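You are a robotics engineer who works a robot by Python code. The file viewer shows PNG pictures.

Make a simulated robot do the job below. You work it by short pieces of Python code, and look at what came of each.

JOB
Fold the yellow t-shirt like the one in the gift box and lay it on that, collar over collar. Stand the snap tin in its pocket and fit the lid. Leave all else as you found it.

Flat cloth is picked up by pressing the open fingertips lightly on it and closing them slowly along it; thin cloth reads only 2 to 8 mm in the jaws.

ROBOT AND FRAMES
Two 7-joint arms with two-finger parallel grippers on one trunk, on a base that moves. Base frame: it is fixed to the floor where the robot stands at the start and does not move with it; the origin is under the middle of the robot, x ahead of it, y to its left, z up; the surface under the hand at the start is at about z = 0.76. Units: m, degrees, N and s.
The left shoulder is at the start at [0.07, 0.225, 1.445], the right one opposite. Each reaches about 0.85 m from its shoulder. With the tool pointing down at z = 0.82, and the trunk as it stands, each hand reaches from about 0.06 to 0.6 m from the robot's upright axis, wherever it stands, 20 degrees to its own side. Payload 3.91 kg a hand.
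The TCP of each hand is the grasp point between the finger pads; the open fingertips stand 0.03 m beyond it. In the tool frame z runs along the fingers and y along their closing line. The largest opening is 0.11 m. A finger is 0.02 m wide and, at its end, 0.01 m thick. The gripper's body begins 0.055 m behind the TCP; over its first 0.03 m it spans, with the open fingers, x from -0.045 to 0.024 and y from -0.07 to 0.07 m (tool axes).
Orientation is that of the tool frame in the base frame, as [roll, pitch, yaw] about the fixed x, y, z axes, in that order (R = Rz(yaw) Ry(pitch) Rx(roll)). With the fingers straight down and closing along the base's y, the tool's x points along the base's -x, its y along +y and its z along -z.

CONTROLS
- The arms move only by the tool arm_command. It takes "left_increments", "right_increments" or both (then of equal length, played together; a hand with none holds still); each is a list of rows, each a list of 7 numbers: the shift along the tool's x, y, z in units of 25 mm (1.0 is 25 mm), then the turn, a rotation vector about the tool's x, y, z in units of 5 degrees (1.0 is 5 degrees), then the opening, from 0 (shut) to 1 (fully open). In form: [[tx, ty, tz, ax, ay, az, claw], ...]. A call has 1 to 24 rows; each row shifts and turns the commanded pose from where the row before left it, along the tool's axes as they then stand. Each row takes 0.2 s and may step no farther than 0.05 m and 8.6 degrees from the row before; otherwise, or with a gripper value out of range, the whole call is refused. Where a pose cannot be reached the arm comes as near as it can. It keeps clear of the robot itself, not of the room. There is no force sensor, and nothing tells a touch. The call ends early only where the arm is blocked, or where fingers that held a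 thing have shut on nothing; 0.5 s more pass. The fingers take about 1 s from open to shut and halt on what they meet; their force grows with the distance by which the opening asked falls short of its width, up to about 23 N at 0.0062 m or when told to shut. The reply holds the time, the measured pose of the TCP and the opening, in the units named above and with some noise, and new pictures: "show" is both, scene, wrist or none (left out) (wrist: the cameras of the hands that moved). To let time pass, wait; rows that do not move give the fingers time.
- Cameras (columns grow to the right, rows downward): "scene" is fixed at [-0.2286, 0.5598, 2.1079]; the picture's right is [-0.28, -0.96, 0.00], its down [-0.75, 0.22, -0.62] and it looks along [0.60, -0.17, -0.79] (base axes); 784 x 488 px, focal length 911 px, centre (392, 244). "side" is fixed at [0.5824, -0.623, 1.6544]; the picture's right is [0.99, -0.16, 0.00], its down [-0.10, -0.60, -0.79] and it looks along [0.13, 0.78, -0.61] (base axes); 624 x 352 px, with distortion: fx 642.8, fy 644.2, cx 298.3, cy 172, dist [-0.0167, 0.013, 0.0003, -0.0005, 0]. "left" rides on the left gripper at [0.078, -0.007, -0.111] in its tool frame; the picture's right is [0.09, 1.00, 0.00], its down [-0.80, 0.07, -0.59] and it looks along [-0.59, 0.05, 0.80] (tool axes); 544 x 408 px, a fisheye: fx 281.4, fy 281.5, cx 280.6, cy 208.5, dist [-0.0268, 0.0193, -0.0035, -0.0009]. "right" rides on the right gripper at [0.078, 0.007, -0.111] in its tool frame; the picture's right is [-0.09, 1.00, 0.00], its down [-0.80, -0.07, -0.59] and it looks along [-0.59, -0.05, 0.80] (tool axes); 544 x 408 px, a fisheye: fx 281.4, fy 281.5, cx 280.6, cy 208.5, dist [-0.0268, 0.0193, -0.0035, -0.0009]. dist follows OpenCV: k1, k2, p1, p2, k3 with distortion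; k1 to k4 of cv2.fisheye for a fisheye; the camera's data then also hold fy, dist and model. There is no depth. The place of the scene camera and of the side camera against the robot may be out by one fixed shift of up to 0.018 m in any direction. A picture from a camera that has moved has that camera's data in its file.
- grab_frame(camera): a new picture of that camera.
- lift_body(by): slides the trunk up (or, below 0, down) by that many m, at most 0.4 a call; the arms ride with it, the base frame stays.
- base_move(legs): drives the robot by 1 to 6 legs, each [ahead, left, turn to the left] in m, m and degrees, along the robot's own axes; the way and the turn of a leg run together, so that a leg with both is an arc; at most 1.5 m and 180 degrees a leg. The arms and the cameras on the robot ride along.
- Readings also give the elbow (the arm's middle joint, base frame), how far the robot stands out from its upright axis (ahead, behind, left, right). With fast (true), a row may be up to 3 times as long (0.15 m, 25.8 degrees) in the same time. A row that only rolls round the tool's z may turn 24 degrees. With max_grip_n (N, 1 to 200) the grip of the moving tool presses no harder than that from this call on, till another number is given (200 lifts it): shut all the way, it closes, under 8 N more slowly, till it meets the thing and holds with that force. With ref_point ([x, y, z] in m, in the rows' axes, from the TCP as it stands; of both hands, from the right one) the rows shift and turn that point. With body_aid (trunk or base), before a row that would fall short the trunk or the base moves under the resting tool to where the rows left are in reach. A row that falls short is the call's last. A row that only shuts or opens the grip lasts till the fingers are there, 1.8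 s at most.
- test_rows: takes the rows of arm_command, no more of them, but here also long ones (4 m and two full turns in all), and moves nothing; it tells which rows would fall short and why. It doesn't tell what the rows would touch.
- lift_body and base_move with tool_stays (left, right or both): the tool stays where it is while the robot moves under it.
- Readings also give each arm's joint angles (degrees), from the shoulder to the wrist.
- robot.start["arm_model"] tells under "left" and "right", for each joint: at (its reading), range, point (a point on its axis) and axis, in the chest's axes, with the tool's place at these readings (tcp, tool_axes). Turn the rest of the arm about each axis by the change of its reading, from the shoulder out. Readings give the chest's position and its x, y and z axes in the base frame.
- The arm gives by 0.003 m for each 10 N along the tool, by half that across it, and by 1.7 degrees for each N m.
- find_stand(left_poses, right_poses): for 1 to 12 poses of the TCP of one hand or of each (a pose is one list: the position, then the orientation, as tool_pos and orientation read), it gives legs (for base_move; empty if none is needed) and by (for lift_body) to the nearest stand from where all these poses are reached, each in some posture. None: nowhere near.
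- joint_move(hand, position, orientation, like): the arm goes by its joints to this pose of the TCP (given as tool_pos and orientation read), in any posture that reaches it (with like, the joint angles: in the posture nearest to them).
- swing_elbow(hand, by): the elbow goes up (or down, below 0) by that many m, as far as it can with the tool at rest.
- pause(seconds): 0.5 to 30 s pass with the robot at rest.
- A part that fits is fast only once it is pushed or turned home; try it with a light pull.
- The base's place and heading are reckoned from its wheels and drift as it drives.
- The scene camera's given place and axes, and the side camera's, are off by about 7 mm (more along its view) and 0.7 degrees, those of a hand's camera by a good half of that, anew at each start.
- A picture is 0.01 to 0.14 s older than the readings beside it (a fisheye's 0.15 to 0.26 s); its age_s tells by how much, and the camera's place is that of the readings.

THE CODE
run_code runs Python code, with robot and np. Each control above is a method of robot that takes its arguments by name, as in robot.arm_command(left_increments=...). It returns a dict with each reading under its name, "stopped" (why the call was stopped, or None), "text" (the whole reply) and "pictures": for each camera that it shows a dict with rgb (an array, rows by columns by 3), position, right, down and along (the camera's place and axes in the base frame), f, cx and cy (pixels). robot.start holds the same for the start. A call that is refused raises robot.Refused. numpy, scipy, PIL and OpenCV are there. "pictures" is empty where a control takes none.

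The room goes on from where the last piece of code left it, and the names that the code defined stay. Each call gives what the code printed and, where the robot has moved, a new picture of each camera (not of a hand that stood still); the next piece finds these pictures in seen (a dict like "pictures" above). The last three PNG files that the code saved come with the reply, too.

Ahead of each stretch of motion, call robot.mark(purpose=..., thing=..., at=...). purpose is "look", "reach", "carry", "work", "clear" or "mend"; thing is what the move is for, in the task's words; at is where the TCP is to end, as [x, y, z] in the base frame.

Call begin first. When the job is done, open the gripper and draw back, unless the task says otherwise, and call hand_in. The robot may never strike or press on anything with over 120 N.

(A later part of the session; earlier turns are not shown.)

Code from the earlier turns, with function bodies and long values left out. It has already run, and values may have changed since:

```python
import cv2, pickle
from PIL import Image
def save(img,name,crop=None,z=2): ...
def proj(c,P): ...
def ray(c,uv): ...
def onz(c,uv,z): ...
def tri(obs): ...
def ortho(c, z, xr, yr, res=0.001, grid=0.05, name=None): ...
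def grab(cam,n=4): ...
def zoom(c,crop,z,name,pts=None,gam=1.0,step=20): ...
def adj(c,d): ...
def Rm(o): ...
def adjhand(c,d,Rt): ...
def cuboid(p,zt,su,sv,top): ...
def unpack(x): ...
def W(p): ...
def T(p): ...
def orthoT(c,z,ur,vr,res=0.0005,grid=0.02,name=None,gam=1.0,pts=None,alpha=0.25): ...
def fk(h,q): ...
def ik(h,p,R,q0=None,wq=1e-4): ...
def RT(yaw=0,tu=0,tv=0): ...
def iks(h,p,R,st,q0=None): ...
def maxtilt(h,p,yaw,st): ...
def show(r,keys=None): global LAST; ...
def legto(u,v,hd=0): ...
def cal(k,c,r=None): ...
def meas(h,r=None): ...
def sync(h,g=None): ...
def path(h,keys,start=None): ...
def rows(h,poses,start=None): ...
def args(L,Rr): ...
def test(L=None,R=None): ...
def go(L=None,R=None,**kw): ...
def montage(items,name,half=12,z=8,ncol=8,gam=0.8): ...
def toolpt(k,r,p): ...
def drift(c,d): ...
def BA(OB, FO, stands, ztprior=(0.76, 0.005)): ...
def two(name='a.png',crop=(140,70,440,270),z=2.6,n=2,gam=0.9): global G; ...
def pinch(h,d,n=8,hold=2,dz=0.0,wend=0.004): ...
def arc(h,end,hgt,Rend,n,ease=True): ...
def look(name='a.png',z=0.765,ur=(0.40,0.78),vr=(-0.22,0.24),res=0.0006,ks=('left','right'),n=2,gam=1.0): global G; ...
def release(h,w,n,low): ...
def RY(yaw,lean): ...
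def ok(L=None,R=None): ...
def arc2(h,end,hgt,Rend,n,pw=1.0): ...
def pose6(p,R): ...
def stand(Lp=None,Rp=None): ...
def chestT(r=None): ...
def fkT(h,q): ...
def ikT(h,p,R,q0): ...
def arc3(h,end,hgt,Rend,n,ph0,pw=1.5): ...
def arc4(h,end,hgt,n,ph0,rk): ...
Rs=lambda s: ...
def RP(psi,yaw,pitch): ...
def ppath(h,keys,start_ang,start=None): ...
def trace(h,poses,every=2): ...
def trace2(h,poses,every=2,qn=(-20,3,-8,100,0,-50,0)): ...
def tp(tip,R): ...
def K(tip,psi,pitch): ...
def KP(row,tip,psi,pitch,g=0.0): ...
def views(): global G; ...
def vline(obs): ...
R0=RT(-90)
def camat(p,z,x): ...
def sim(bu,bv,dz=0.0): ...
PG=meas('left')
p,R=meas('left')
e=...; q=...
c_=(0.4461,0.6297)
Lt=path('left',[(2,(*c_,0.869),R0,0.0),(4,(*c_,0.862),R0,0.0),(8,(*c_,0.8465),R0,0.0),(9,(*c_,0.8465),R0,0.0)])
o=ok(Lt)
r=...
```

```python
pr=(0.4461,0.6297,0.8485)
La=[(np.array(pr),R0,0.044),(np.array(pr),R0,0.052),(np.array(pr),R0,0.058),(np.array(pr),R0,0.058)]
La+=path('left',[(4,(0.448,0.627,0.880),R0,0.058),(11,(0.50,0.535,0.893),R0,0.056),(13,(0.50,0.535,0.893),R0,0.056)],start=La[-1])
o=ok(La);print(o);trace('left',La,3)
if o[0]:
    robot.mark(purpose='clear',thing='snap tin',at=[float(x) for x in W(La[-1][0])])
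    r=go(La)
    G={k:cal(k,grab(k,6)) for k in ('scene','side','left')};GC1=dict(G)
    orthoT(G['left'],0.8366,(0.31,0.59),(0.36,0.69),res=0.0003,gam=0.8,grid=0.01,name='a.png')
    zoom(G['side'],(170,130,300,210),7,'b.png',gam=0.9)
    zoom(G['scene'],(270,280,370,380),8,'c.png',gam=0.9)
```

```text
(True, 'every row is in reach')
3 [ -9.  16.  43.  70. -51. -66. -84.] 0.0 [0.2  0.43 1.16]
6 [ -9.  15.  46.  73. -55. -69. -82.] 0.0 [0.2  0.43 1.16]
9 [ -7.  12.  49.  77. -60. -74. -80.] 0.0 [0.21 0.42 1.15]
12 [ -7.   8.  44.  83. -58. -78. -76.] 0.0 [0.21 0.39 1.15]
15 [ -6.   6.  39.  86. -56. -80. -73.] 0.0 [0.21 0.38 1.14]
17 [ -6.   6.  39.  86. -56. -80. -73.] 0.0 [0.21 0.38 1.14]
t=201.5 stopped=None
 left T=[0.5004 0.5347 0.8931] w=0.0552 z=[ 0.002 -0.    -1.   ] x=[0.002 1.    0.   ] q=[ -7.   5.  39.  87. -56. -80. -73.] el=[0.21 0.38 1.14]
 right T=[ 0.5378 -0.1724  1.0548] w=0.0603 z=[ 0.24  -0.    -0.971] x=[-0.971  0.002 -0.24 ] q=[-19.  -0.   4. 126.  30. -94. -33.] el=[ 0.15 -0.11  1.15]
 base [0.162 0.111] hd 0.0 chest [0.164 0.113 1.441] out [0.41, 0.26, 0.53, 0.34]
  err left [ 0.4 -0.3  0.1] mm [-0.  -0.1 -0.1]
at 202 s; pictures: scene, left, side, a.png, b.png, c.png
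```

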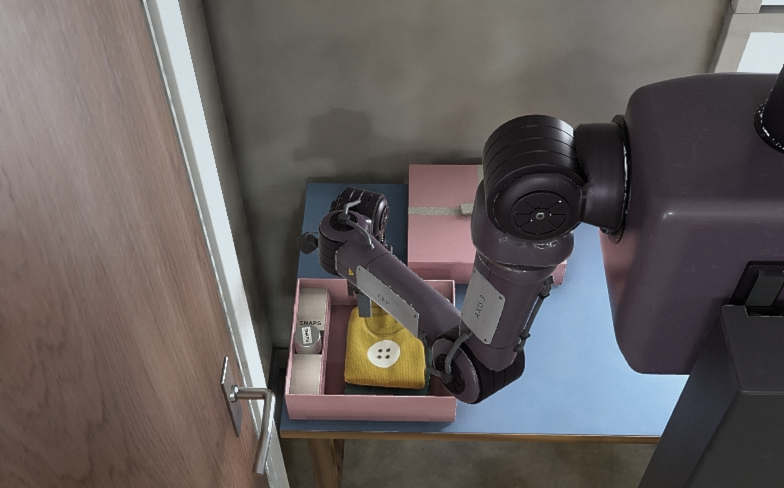

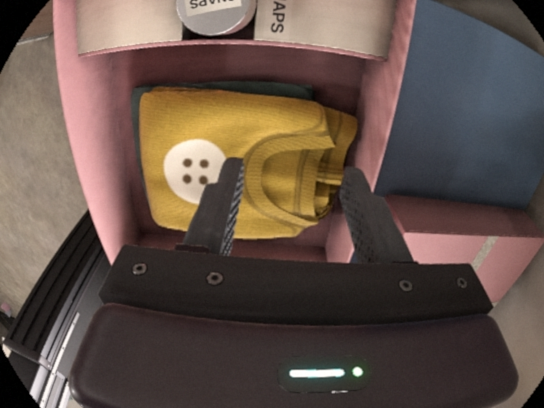

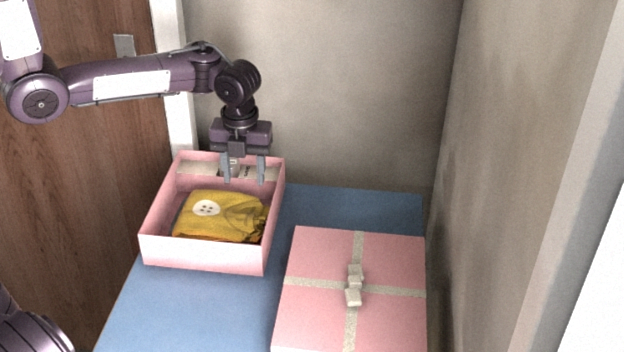

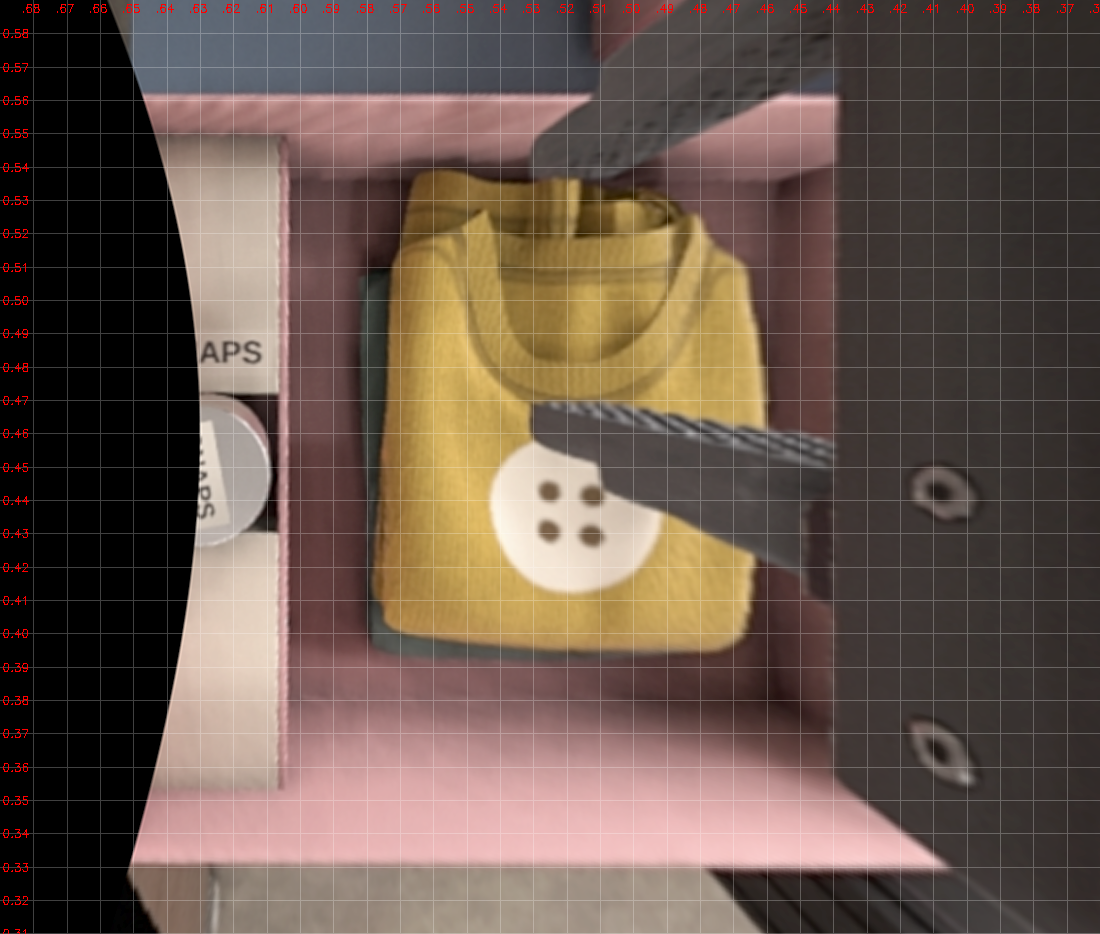

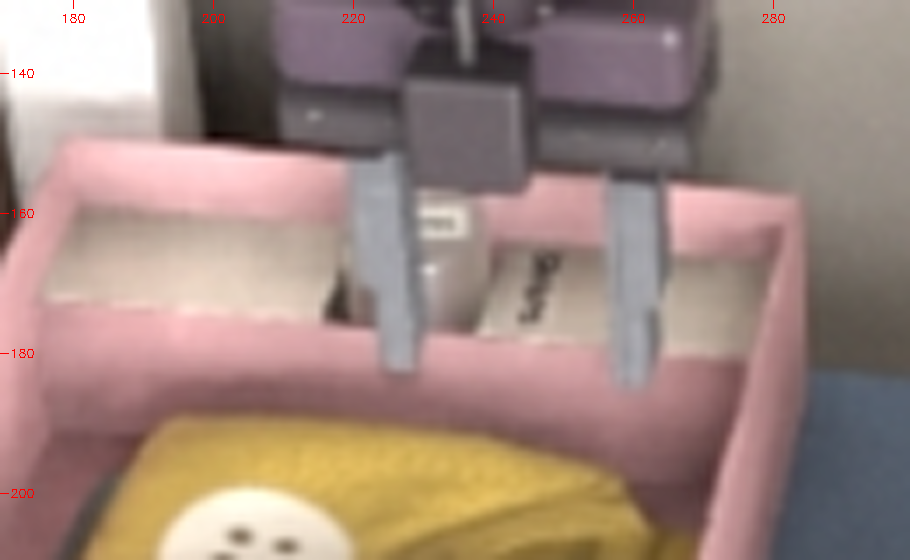

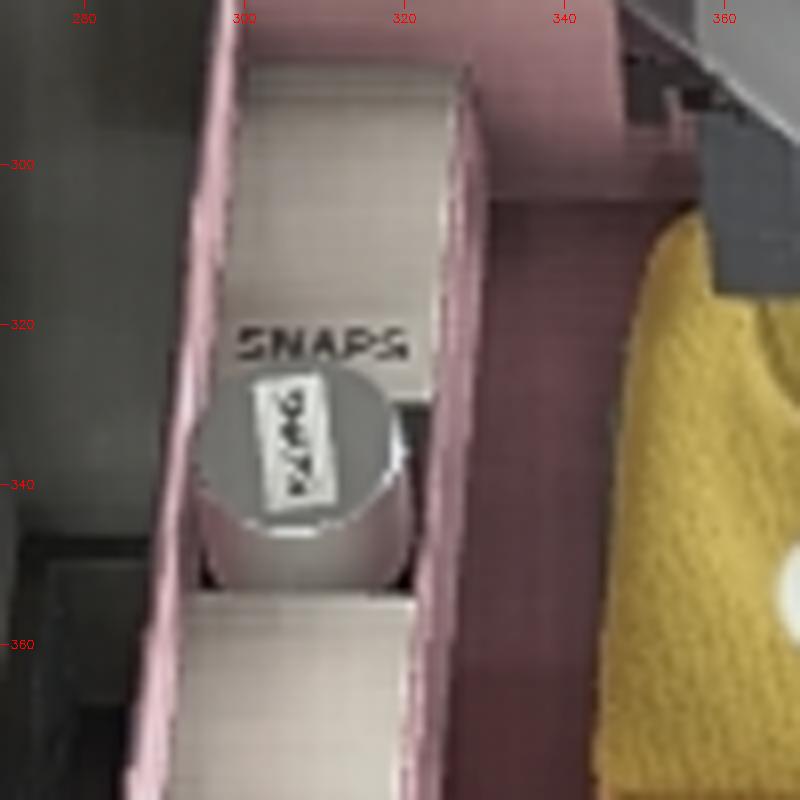

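```python
La=path('left',[(5,(0.615,0.44,0.893),R0,0.052),(11,(0.7335,0.3285,0.886),R0,0.048),(13,(0.7335,0.3285,0.886),R0,0.048)])
o=ok(La);print(o);trace('left',La,3)
if o[0]:
    robot.mark(purpose='reach',thing='lid',at=[float(x) for x in W([0.7335,0.327,0.853])])
    r=go(La)
    G={k:cal(k,grab(k,6)) for k in ('scene','side','left')};GL1=dict(G)
    orthoT(G['left'],0.82,(0.59,0.88),(0.22,0.50),res=0.0003,gam=0.8,grid=0.01,name='a.png')
    zoom(G['left'],(210,100,380,260),6,'b.png',gam=0.8)
    zoom(G['side'],(300,200,410,330),7,'c.png',gam=1.2)
```

```text
(True, 'every row is in reach')
3 [ -1.   7.  27.  82. -48. -81. -69.] 0.0 [0.24 0.38 1.14]
6 [ 10.   8.  11.  71. -38. -80. -65.] 0.0 [0.3  0.38 1.15]
9 [ 25.   6.  -2.  52. -28. -75. -64.] 0.0 [0.37 0.37 1.18]
12 [ 31.   5.  -5.  44. -24. -73. -65.] 0.0 [0.4  0.36 1.19]
13 [ 31.   5.  -5.  44. -24. -73. -65.] 0.0 [0.4  0.36 1.19]
t=204.2 stopped=None
 left T=[0.7343 0.328  0.8864] w=0.0492 z=[ 0.005  0.002 -1.   ] x=[0.    1.    0.002] q=[ 30.   5.  -6.  46. -26. -73. -62.] el=[0.4  0.36 1.19]
 right T=[ 0.5376 -0.1729  1.0547] w=0.0603 z=[ 0.242 -0.    -0.97 ] x=[-0.97   0.002 -0.242] q=[-19.  -0.   4. 127.  30. -94. -33.] el=[ 0.15 -0.11  1.15]
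 base [0.162 0.111] hd 0.0 chest [0.165 0.112 1.441] out [0.63, 0.26, 0.32, 0.34]
  err left [ 0.8 -0.5  0.4] mm [ 0.1 -0.3 -0. ]
at 204 s; pictures: scene, left, side, a.png, b.png, c.png
```

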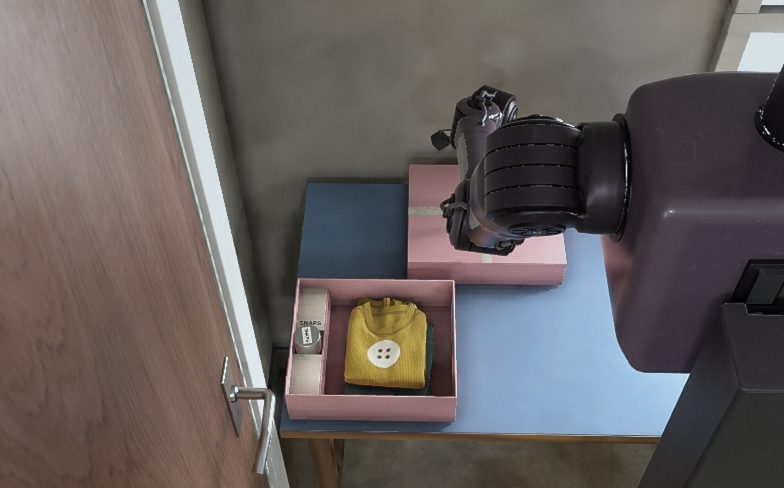

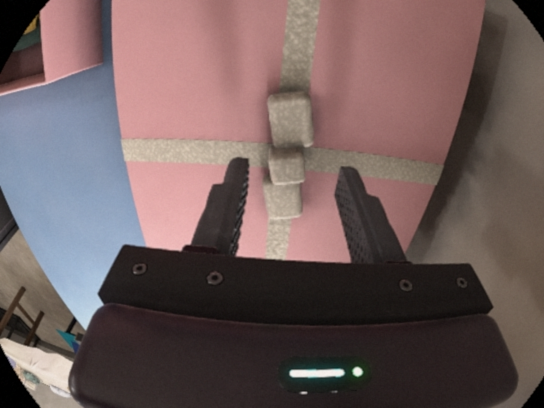

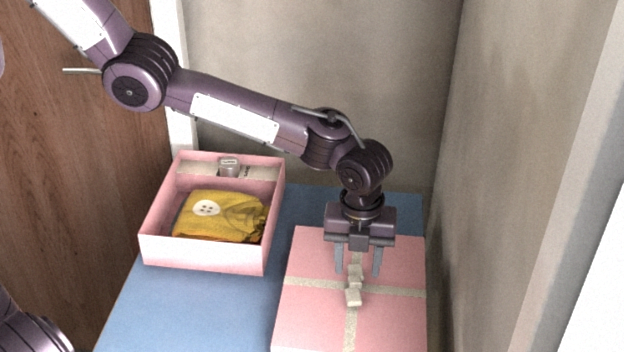

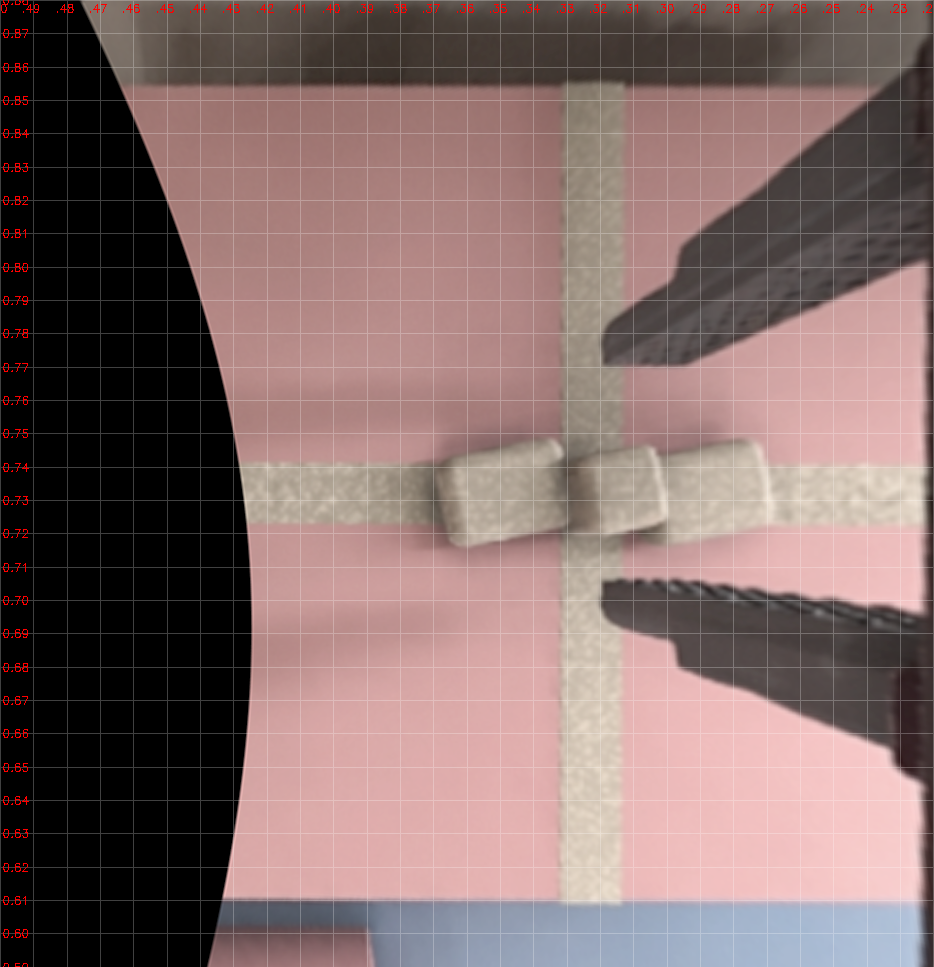

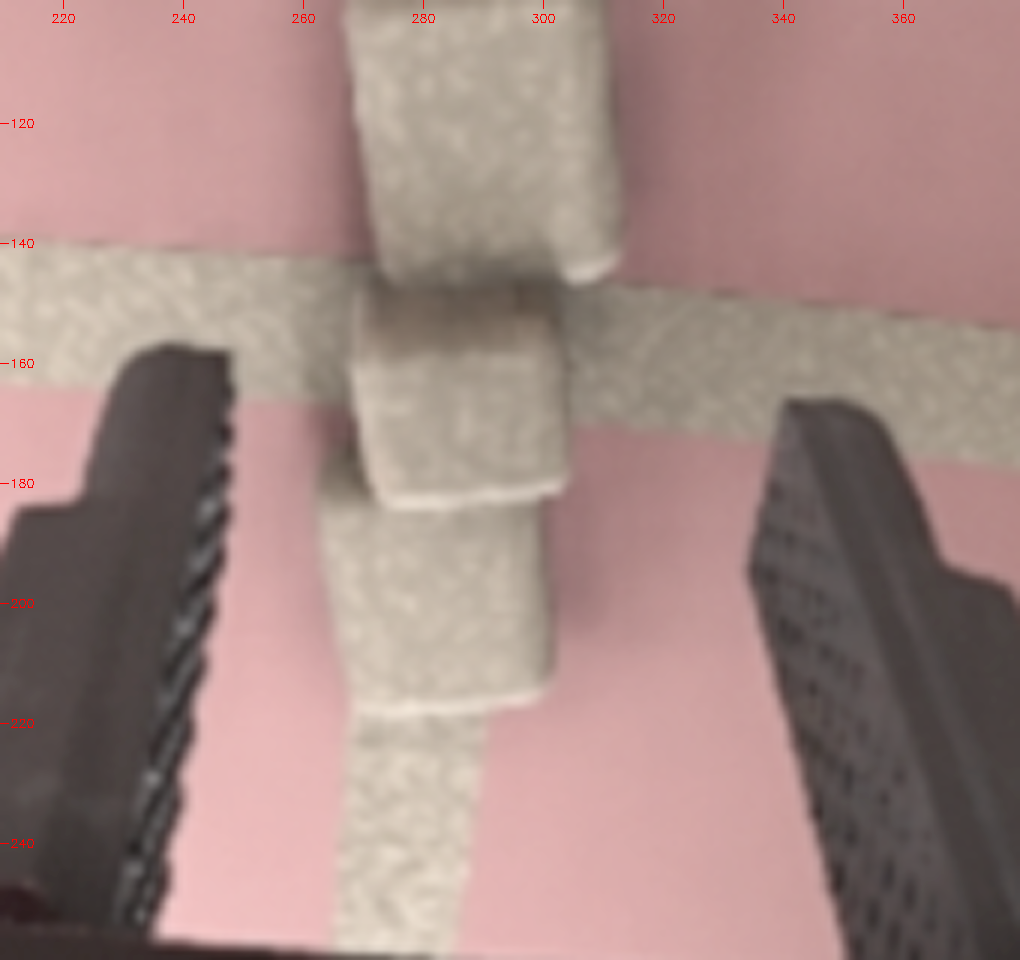

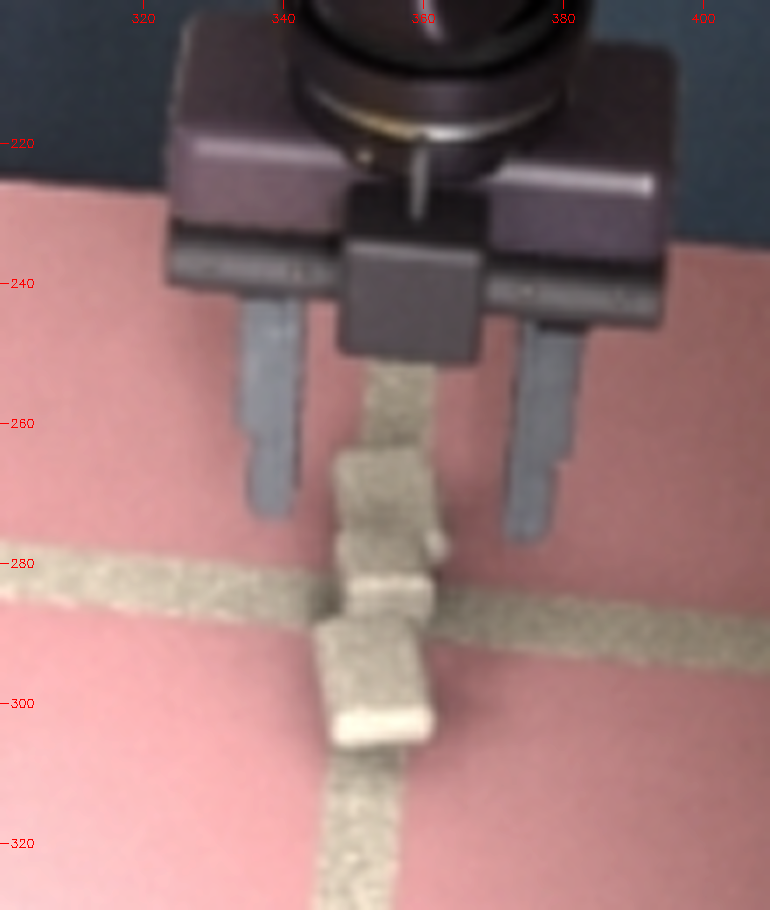

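```python
for nm,s,l in [('knot -v,-u top',(348.7,282),(271.5,183.5)),('knot -v,+u top',(361,282),(304,181)),('loopR -v -u',(347,301),(268,218.5)),('loopR -v +u',(361,300.5),(301,214)),('loopL -v +u',(363,277),(312,144)),('ribbon near',(282.2,280.3),(123,149.5)),('ribbon far',(425.5,293.2),(440,174))]:
    Pt,res=tri([(G['side'],s),(G['left'],l)]);print(nm,T(Pt),res)
a=[orthoT(G['left'],z,(0.705,0.76),(0.27,0.38),res=0.0001,gam=1.3,grid=0.005) for z in (0.8335,0.841)]
Image.fromarray(np.vstack(a)).save('a.png')
```

```text
knot -v,-u top [0.7238 0.3138 0.8423] [array([-0.5, -0. ]), array([1.3, 0.1])]
knot -v,+u top [0.7441 0.3171 0.8417] [array([-0.6,  0. ]), array([1.5, 0.1])]
loopR -v -u [0.7237 0.2792 0.8341] [array([-0.7, -0. ]), array([1.6, 0.1])]
loopR -v +u [0.7468 0.2844 0.8329] [array([-0.5,  0. ]), array([1.1, 0.1])]
loopL -v +u [0.747  0.3385 0.8316] [array([-0.4,  0. ]), array([1.2, 0. ])]
ribbon near [0.6099 0.3231 0.82  ] [array([-0.,  0.]), array([0., 0.])]
ribbon far [0.8539 0.3241 0.8223] [array([-0.4,  0.2]), array([ 0.9, -0. ])]
at 204 s; pictures: a.png
```

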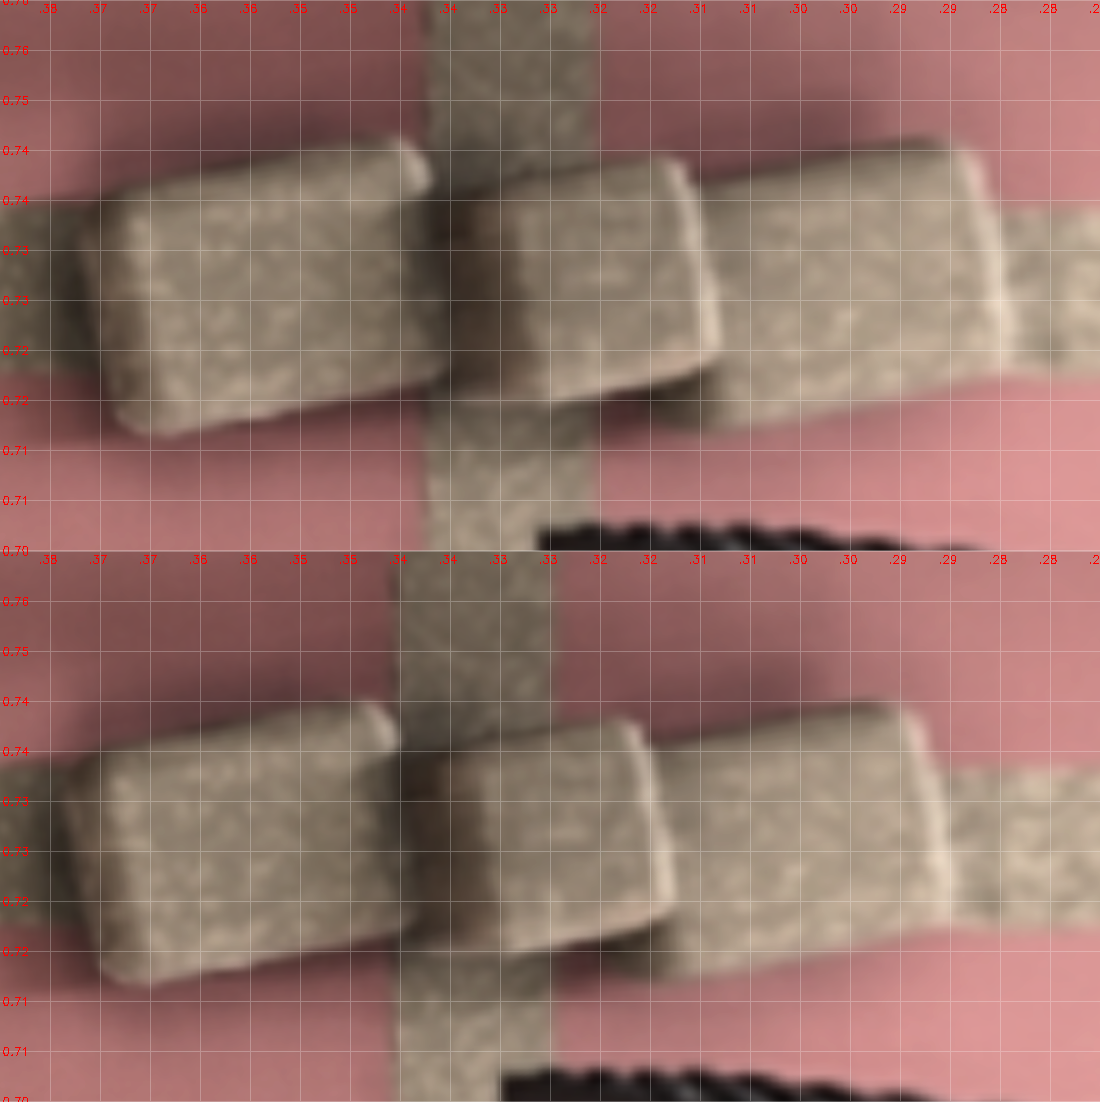

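```python
RK=RP(11,-90,0)
La=path('left',[(3,(0.7322,0.3238,0.870),RK,0.044),(6,(0.7318,0.3235,0.8555),RK,0.042),(7,(0.7318,0.3235,0.8555),RK,0.042)])
o=ok(La);print(o);trace('left',La,3)
if o[0]:
    r=go(La)
    G={k:cal(k,grab(k,6)) for k in ('side','left')};GL2=dict(G)
    p,R=meas('left')
    pads=[p+R@np.array([x,y,0]) for x in(-0.01,0.01) for y in(-0.0104,0.0104,-0.017,0.017)]
    a=[orthoT(G['left'],z,(0.705,0.76),(0.27,0.38),res=0.0001,gam=1.3,grid=0.005,pts=pads) for z in (0.8335,0.8415)]
    Image.fromarray(np.vstack(a)).save('a.png')
```

```text
(True, 'every row is in reach')
3 [ 31.   4.  -6.  41. -19. -70. -57.] 0.0 [0.4  0.35 1.19]
6 [ 33.   4.  -7.  36. -18. -67. -58.] 0.0 [0.41 0.35 1.2 ]
7 [ 33.   4.  -7.  36. -18. -67. -58.] 0.0 [0.41 0.35 1.2 ]
t=205.7 stopped=None
 left T=[0.7325 0.3234 0.8557] w=0.0421 z=[ 0.003  0.002 -1.   ] x=[-0.189  0.982  0.002] q=[ 32.   4.  -7.  38. -18. -68. -57.] el=[0.41 0.35 1.2 ]
 right T=[ 0.5379 -0.1731  1.0546] w=0.0603 z=[ 0.24  -0.    -0.971] x=[-0.971  0.002 -0.24 ] q=[-19.  -0.   4. 127.  30. -94. -33.] el=[ 0.15 -0.11  1.15]
 base [0.162 0.111] hd 0.0 chest [0.166 0.112 1.441] out [0.63, 0.26, 0.31, 0.34]
  err left [ 0.7 -0.1  0.2] mm [ 0.14 -0.18 -0.1 ]
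at 206 s; pictures: scene, left, side, a.png
```

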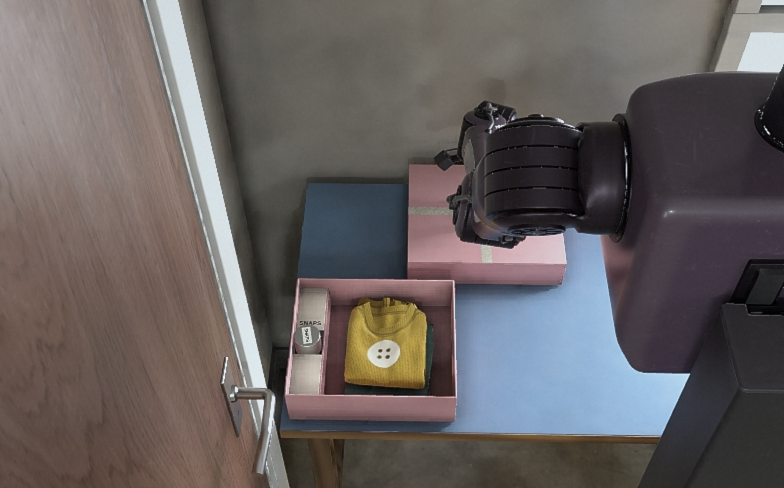

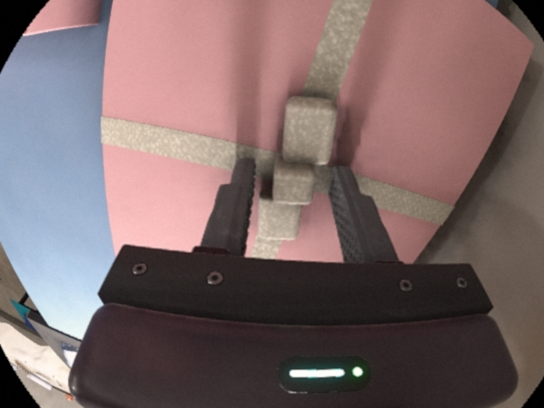

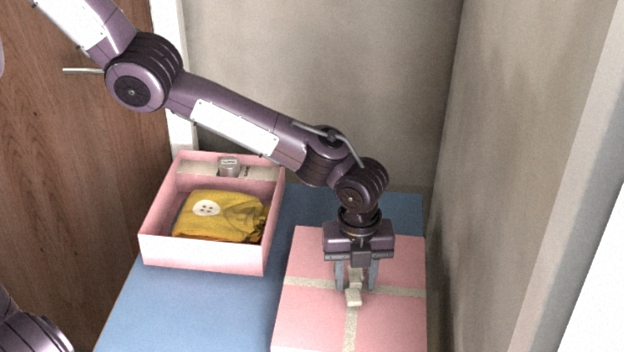

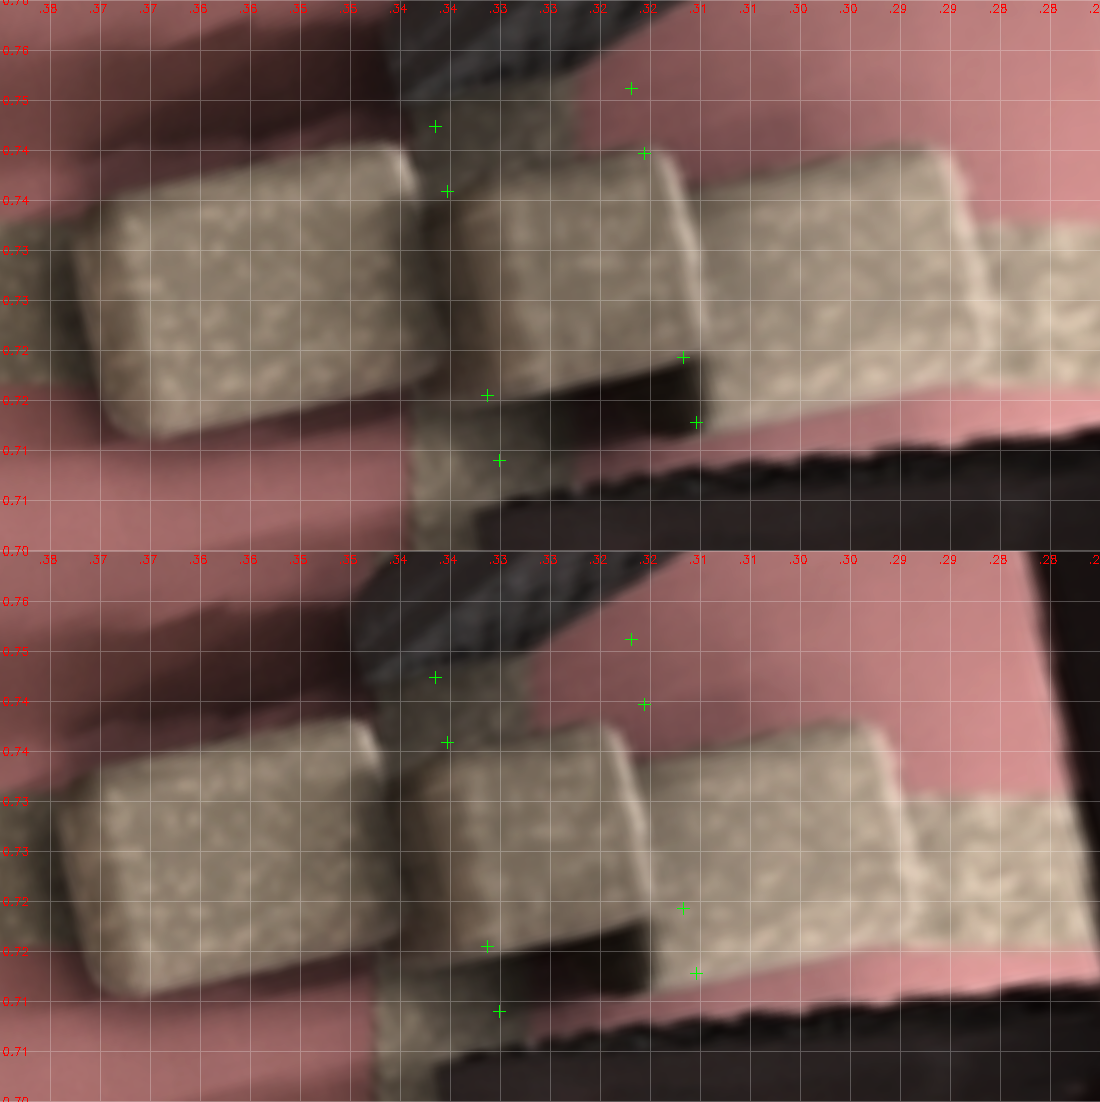

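```python
pk=np.array([0.7310,0.3247,0.8555])
La=[(pk,RK,0.036),(pk,RK,0.030),(pk,RK,0.024),(pk,RK,0.018),(pk,RK,0.0),(pk,RK,0.0)]
r=go(La)
G={k:cal(k,grab(k,6)) for k in ('scene','side','left')};GL3=dict(G);PL3=meas('left')
a=[orthoT(c['left'],0.8215,(0.59,0.88),(0.22,0.50),res=0.0005,gam=0.8,grid=0.01) for c in (GL2,GL3)]
Image.fromarray(np.hstack(a)).save('a.png')
zoom(G['left'],(210,100,380,260),6,'b.png',gam=0.8)
```

```text
t=207.5 stopped=None
 left T=[0.732  0.3241 0.8558] w=0.0292 z=[-0.     0.002 -1.   ] x=[-0.189  0.982  0.002] q=[ 32.   4.  -7.  38. -19. -68. -57.] el=[0.41 0.35 1.2 ]
 right T=[ 0.5379 -0.1731  1.0546] w=0.0603 z=[ 0.24  -0.    -0.971] x=[-0.971  0.002 -0.24 ] q=[-19.  -0.   4. 127.  30. -94. -33.] el=[ 0.15 -0.11  1.15]
 base [0.162 0.111] hd 0.0 chest [0.165 0.112 1.441] out [0.63, 0.26, 0.31, 0.34]
  err left [ 1.  -0.6  0.3] mm [ 0.1   0.02 -0.1 ]
at 208 s; pictures: scene, left, side, a.png, b.png
```

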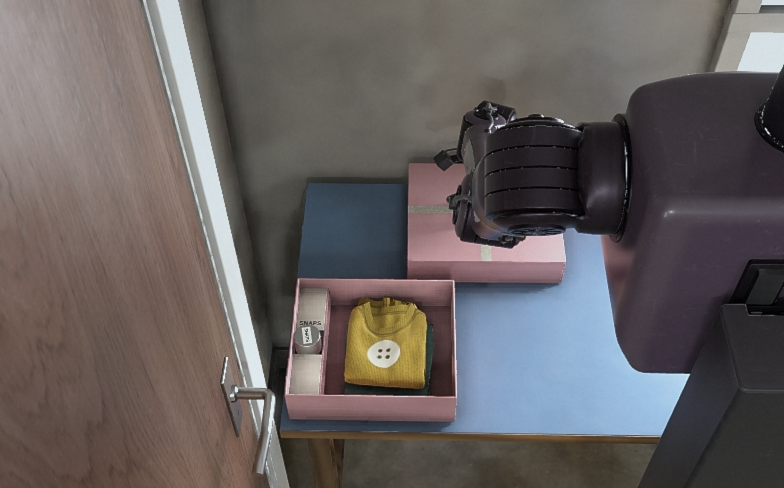

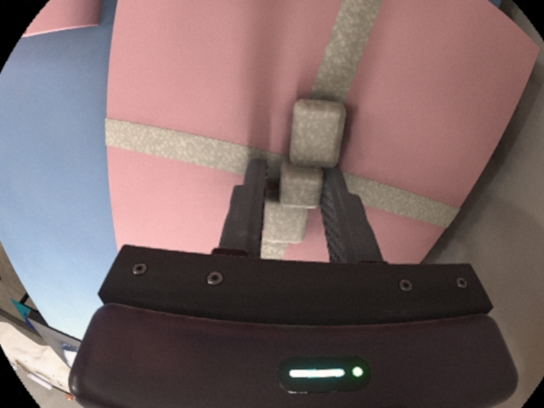

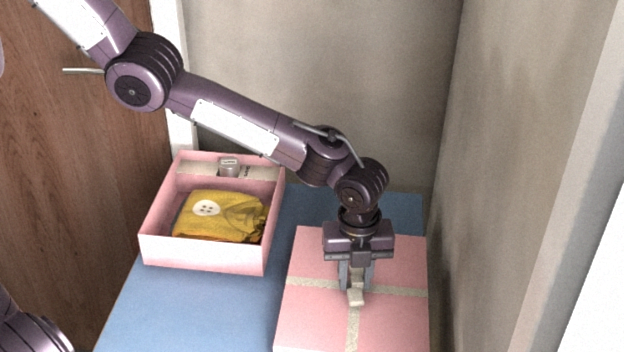

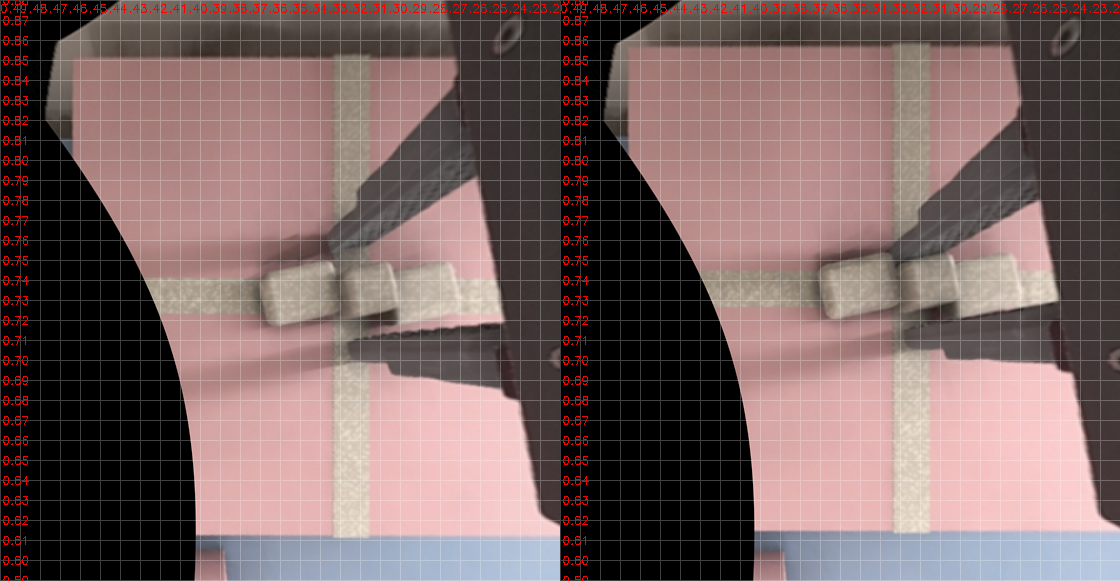

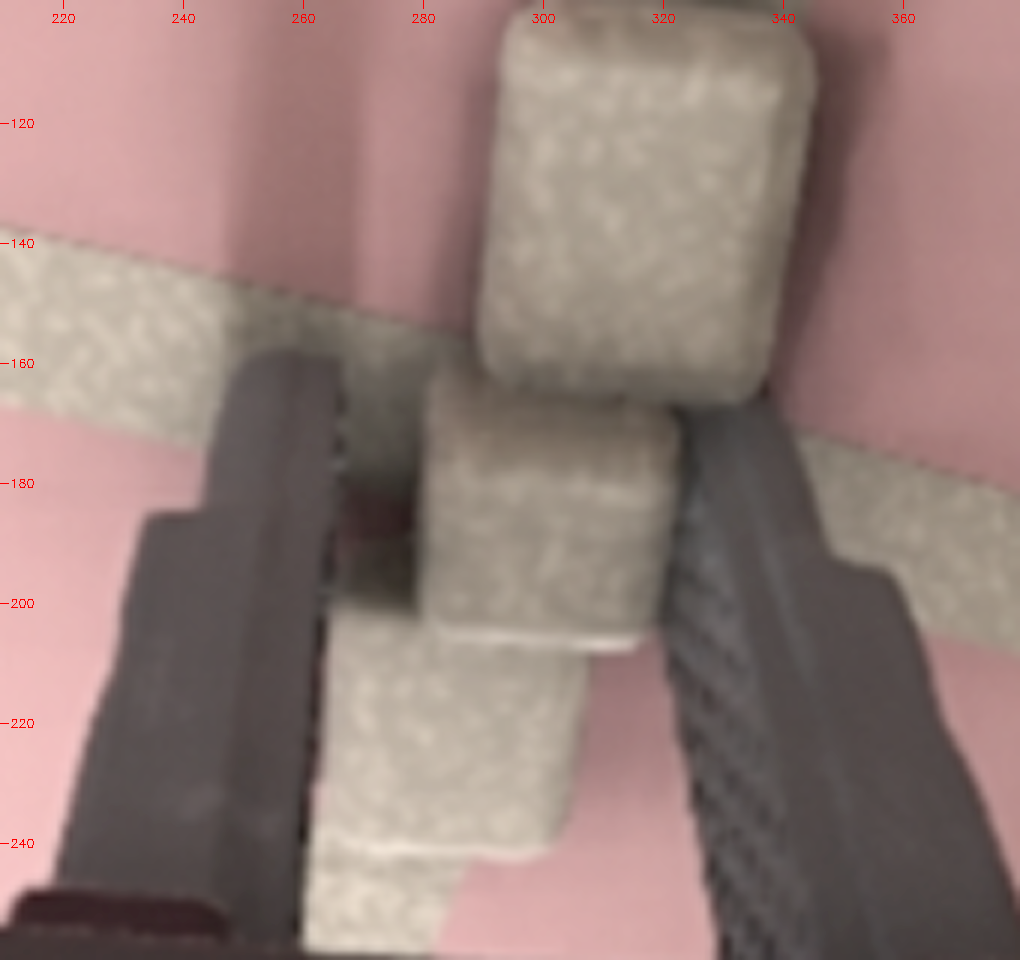

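```python
def orthoTool(c,pose,z,xr,yr,res=0.0001,gam=1.0,grid=0.005):
    p,R=pose;xs=np.arange(xr[1],xr[0],-res);ys=np.arange(yr[1],yr[0],-res)
    Y,X=np.meshgrid(ys,xs,indexing='ij');Pt=p+X[...,None]*R[:,0]+Y[...,None]*R[:,1]+z*R[:,2]
    uv=proj(c,W(Pt)).astype(np.float32);im=cv2.remap(c['rgb'],uv[...,0],uv[...,1],cv2.INTER_CUBIC)
    im=np.ascontiguousarray((255*(im/255.)**gam).astype(np.uint8));ov=im.copy()
    for x in np.arange(np.ceil(xr[0]/grid)*grid,xr[1],grid):
        q=int(round((xr[1]-x)/res));cv2.line(ov,(q,0),(q,im.shape[0]),(255,255,255),1);cv2.putText(im,'%d'%round(x*1000),(q-10,12),0,0.4,(255,0,0),1);cv2.putText(ov,'%d'%round(x*1000),(q-10,12),0,0.4,(255,0,0),1)
    for y in np.arange(np.ceil(yr[0]/grid)*grid,yr[1],grid):
        q=int(round((yr[1]-y)/res));cv2.line(ov,(0,q),(im.shape[1],q),(255,255,255),1);cv2.putText(im,'%d'%round(y*1000),(2,q+4),0,0.4,(255,0,0),1);cv2.putText(ov,'%d'%round(y*1000),(2,q+4),0,0.4,(255,0,0),1)
    return cv2.addWeighted(im,0.75,ov,0.25,0)
print(PL3[1])
a=[orthoTool(G['left'],PL3,z,(-0.05,0.05),(-0.022,0.024),gam=0.8) for z in (0.03,0.8558-0.8335)]
Image.fromarray(np.vstack(a)).save('a.png')
Image.fromarray(orthoTool(G['left'],PL3,0.8558-0.8415,(-0.05,0.05),(-0.022,0.024),gam=0.8)).save('b.png')
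```

```text
[[-0.1891  0.982  -0.0003]
 [ 0.982   0.1891  0.0017]
 [ 0.0017  0.     -1.    ]]
at 208 s; pictures: a.png, b.png
```

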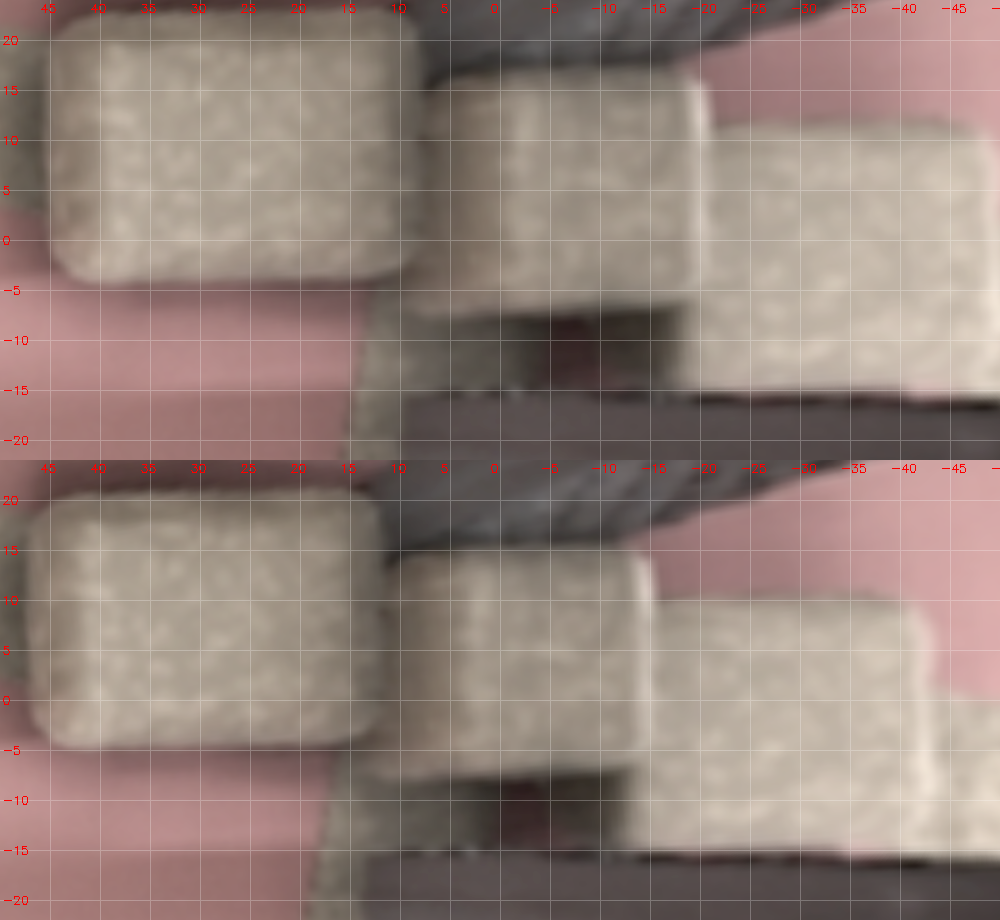

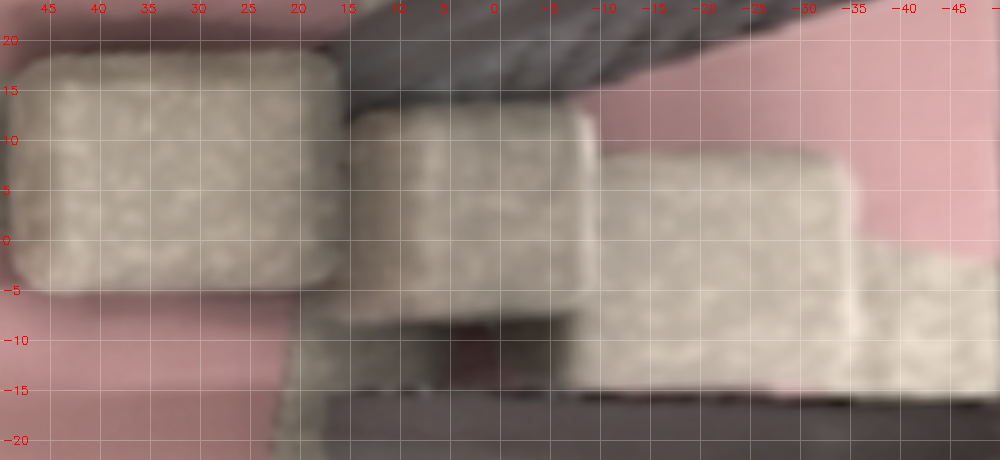

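```python
pk2=pk+RK[:,0]*0.0015+RK[:,1]*0.0025
La=[(pk,RK,0.038),(pk+RK[:,0]*0.0018,RK,0.038),(pk2,RK,0.038),(pk2,RK,0.032),(pk2,RK,0.026),(pk2,RK,0.018),(pk2,RK,0.0),(pk2,RK,0.0)]
robot.mark(purpose='mend',thing='lid',at=[float(x) for x in W(pk2)])
r=go(La)
G={k:cal(k,grab(k,6)) for k in ('scene','side','left')};GL4=dict(G);PL4=meas('left')
a=[orthoTool(G['left'],PL4,z,(-0.05,0.05),(-0.022,0.024),gam=0.8) for z in (0.8558-0.8415,0.8558-0.8335)]
Image.fromarray(np.vstack(a)).save('a.png')
```

```text
t=210.0 stopped=None
 left T=[0.7337 0.3262 0.8555] w=0.0292 z=[ 0.001  0.002 -1.   ] x=[-0.189  0.982  0.002] q=[ 32.   4.  -7.  37. -19. -67. -58.] el=[0.41 0.35 1.2 ]
 right T=[ 0.5378 -0.173   1.0546] w=0.0603 z=[ 0.24  -0.    -0.971] x=[-0.971  0.002 -0.24 ] q=[-19.  -0.   4. 127.  30. -94. -33.] el=[ 0.15 -0.11  1.15]
 base [0.162 0.111] hd 0.0 chest [0.165 0.112 1.441] out [0.63, 0.26, 0.32, 0.34]
  err left [ 0.5 -0.5 -0. ] mm [ 0.12 -0.08 -0.1 ]
at 210 s; pictures: scene, side, a.png
```

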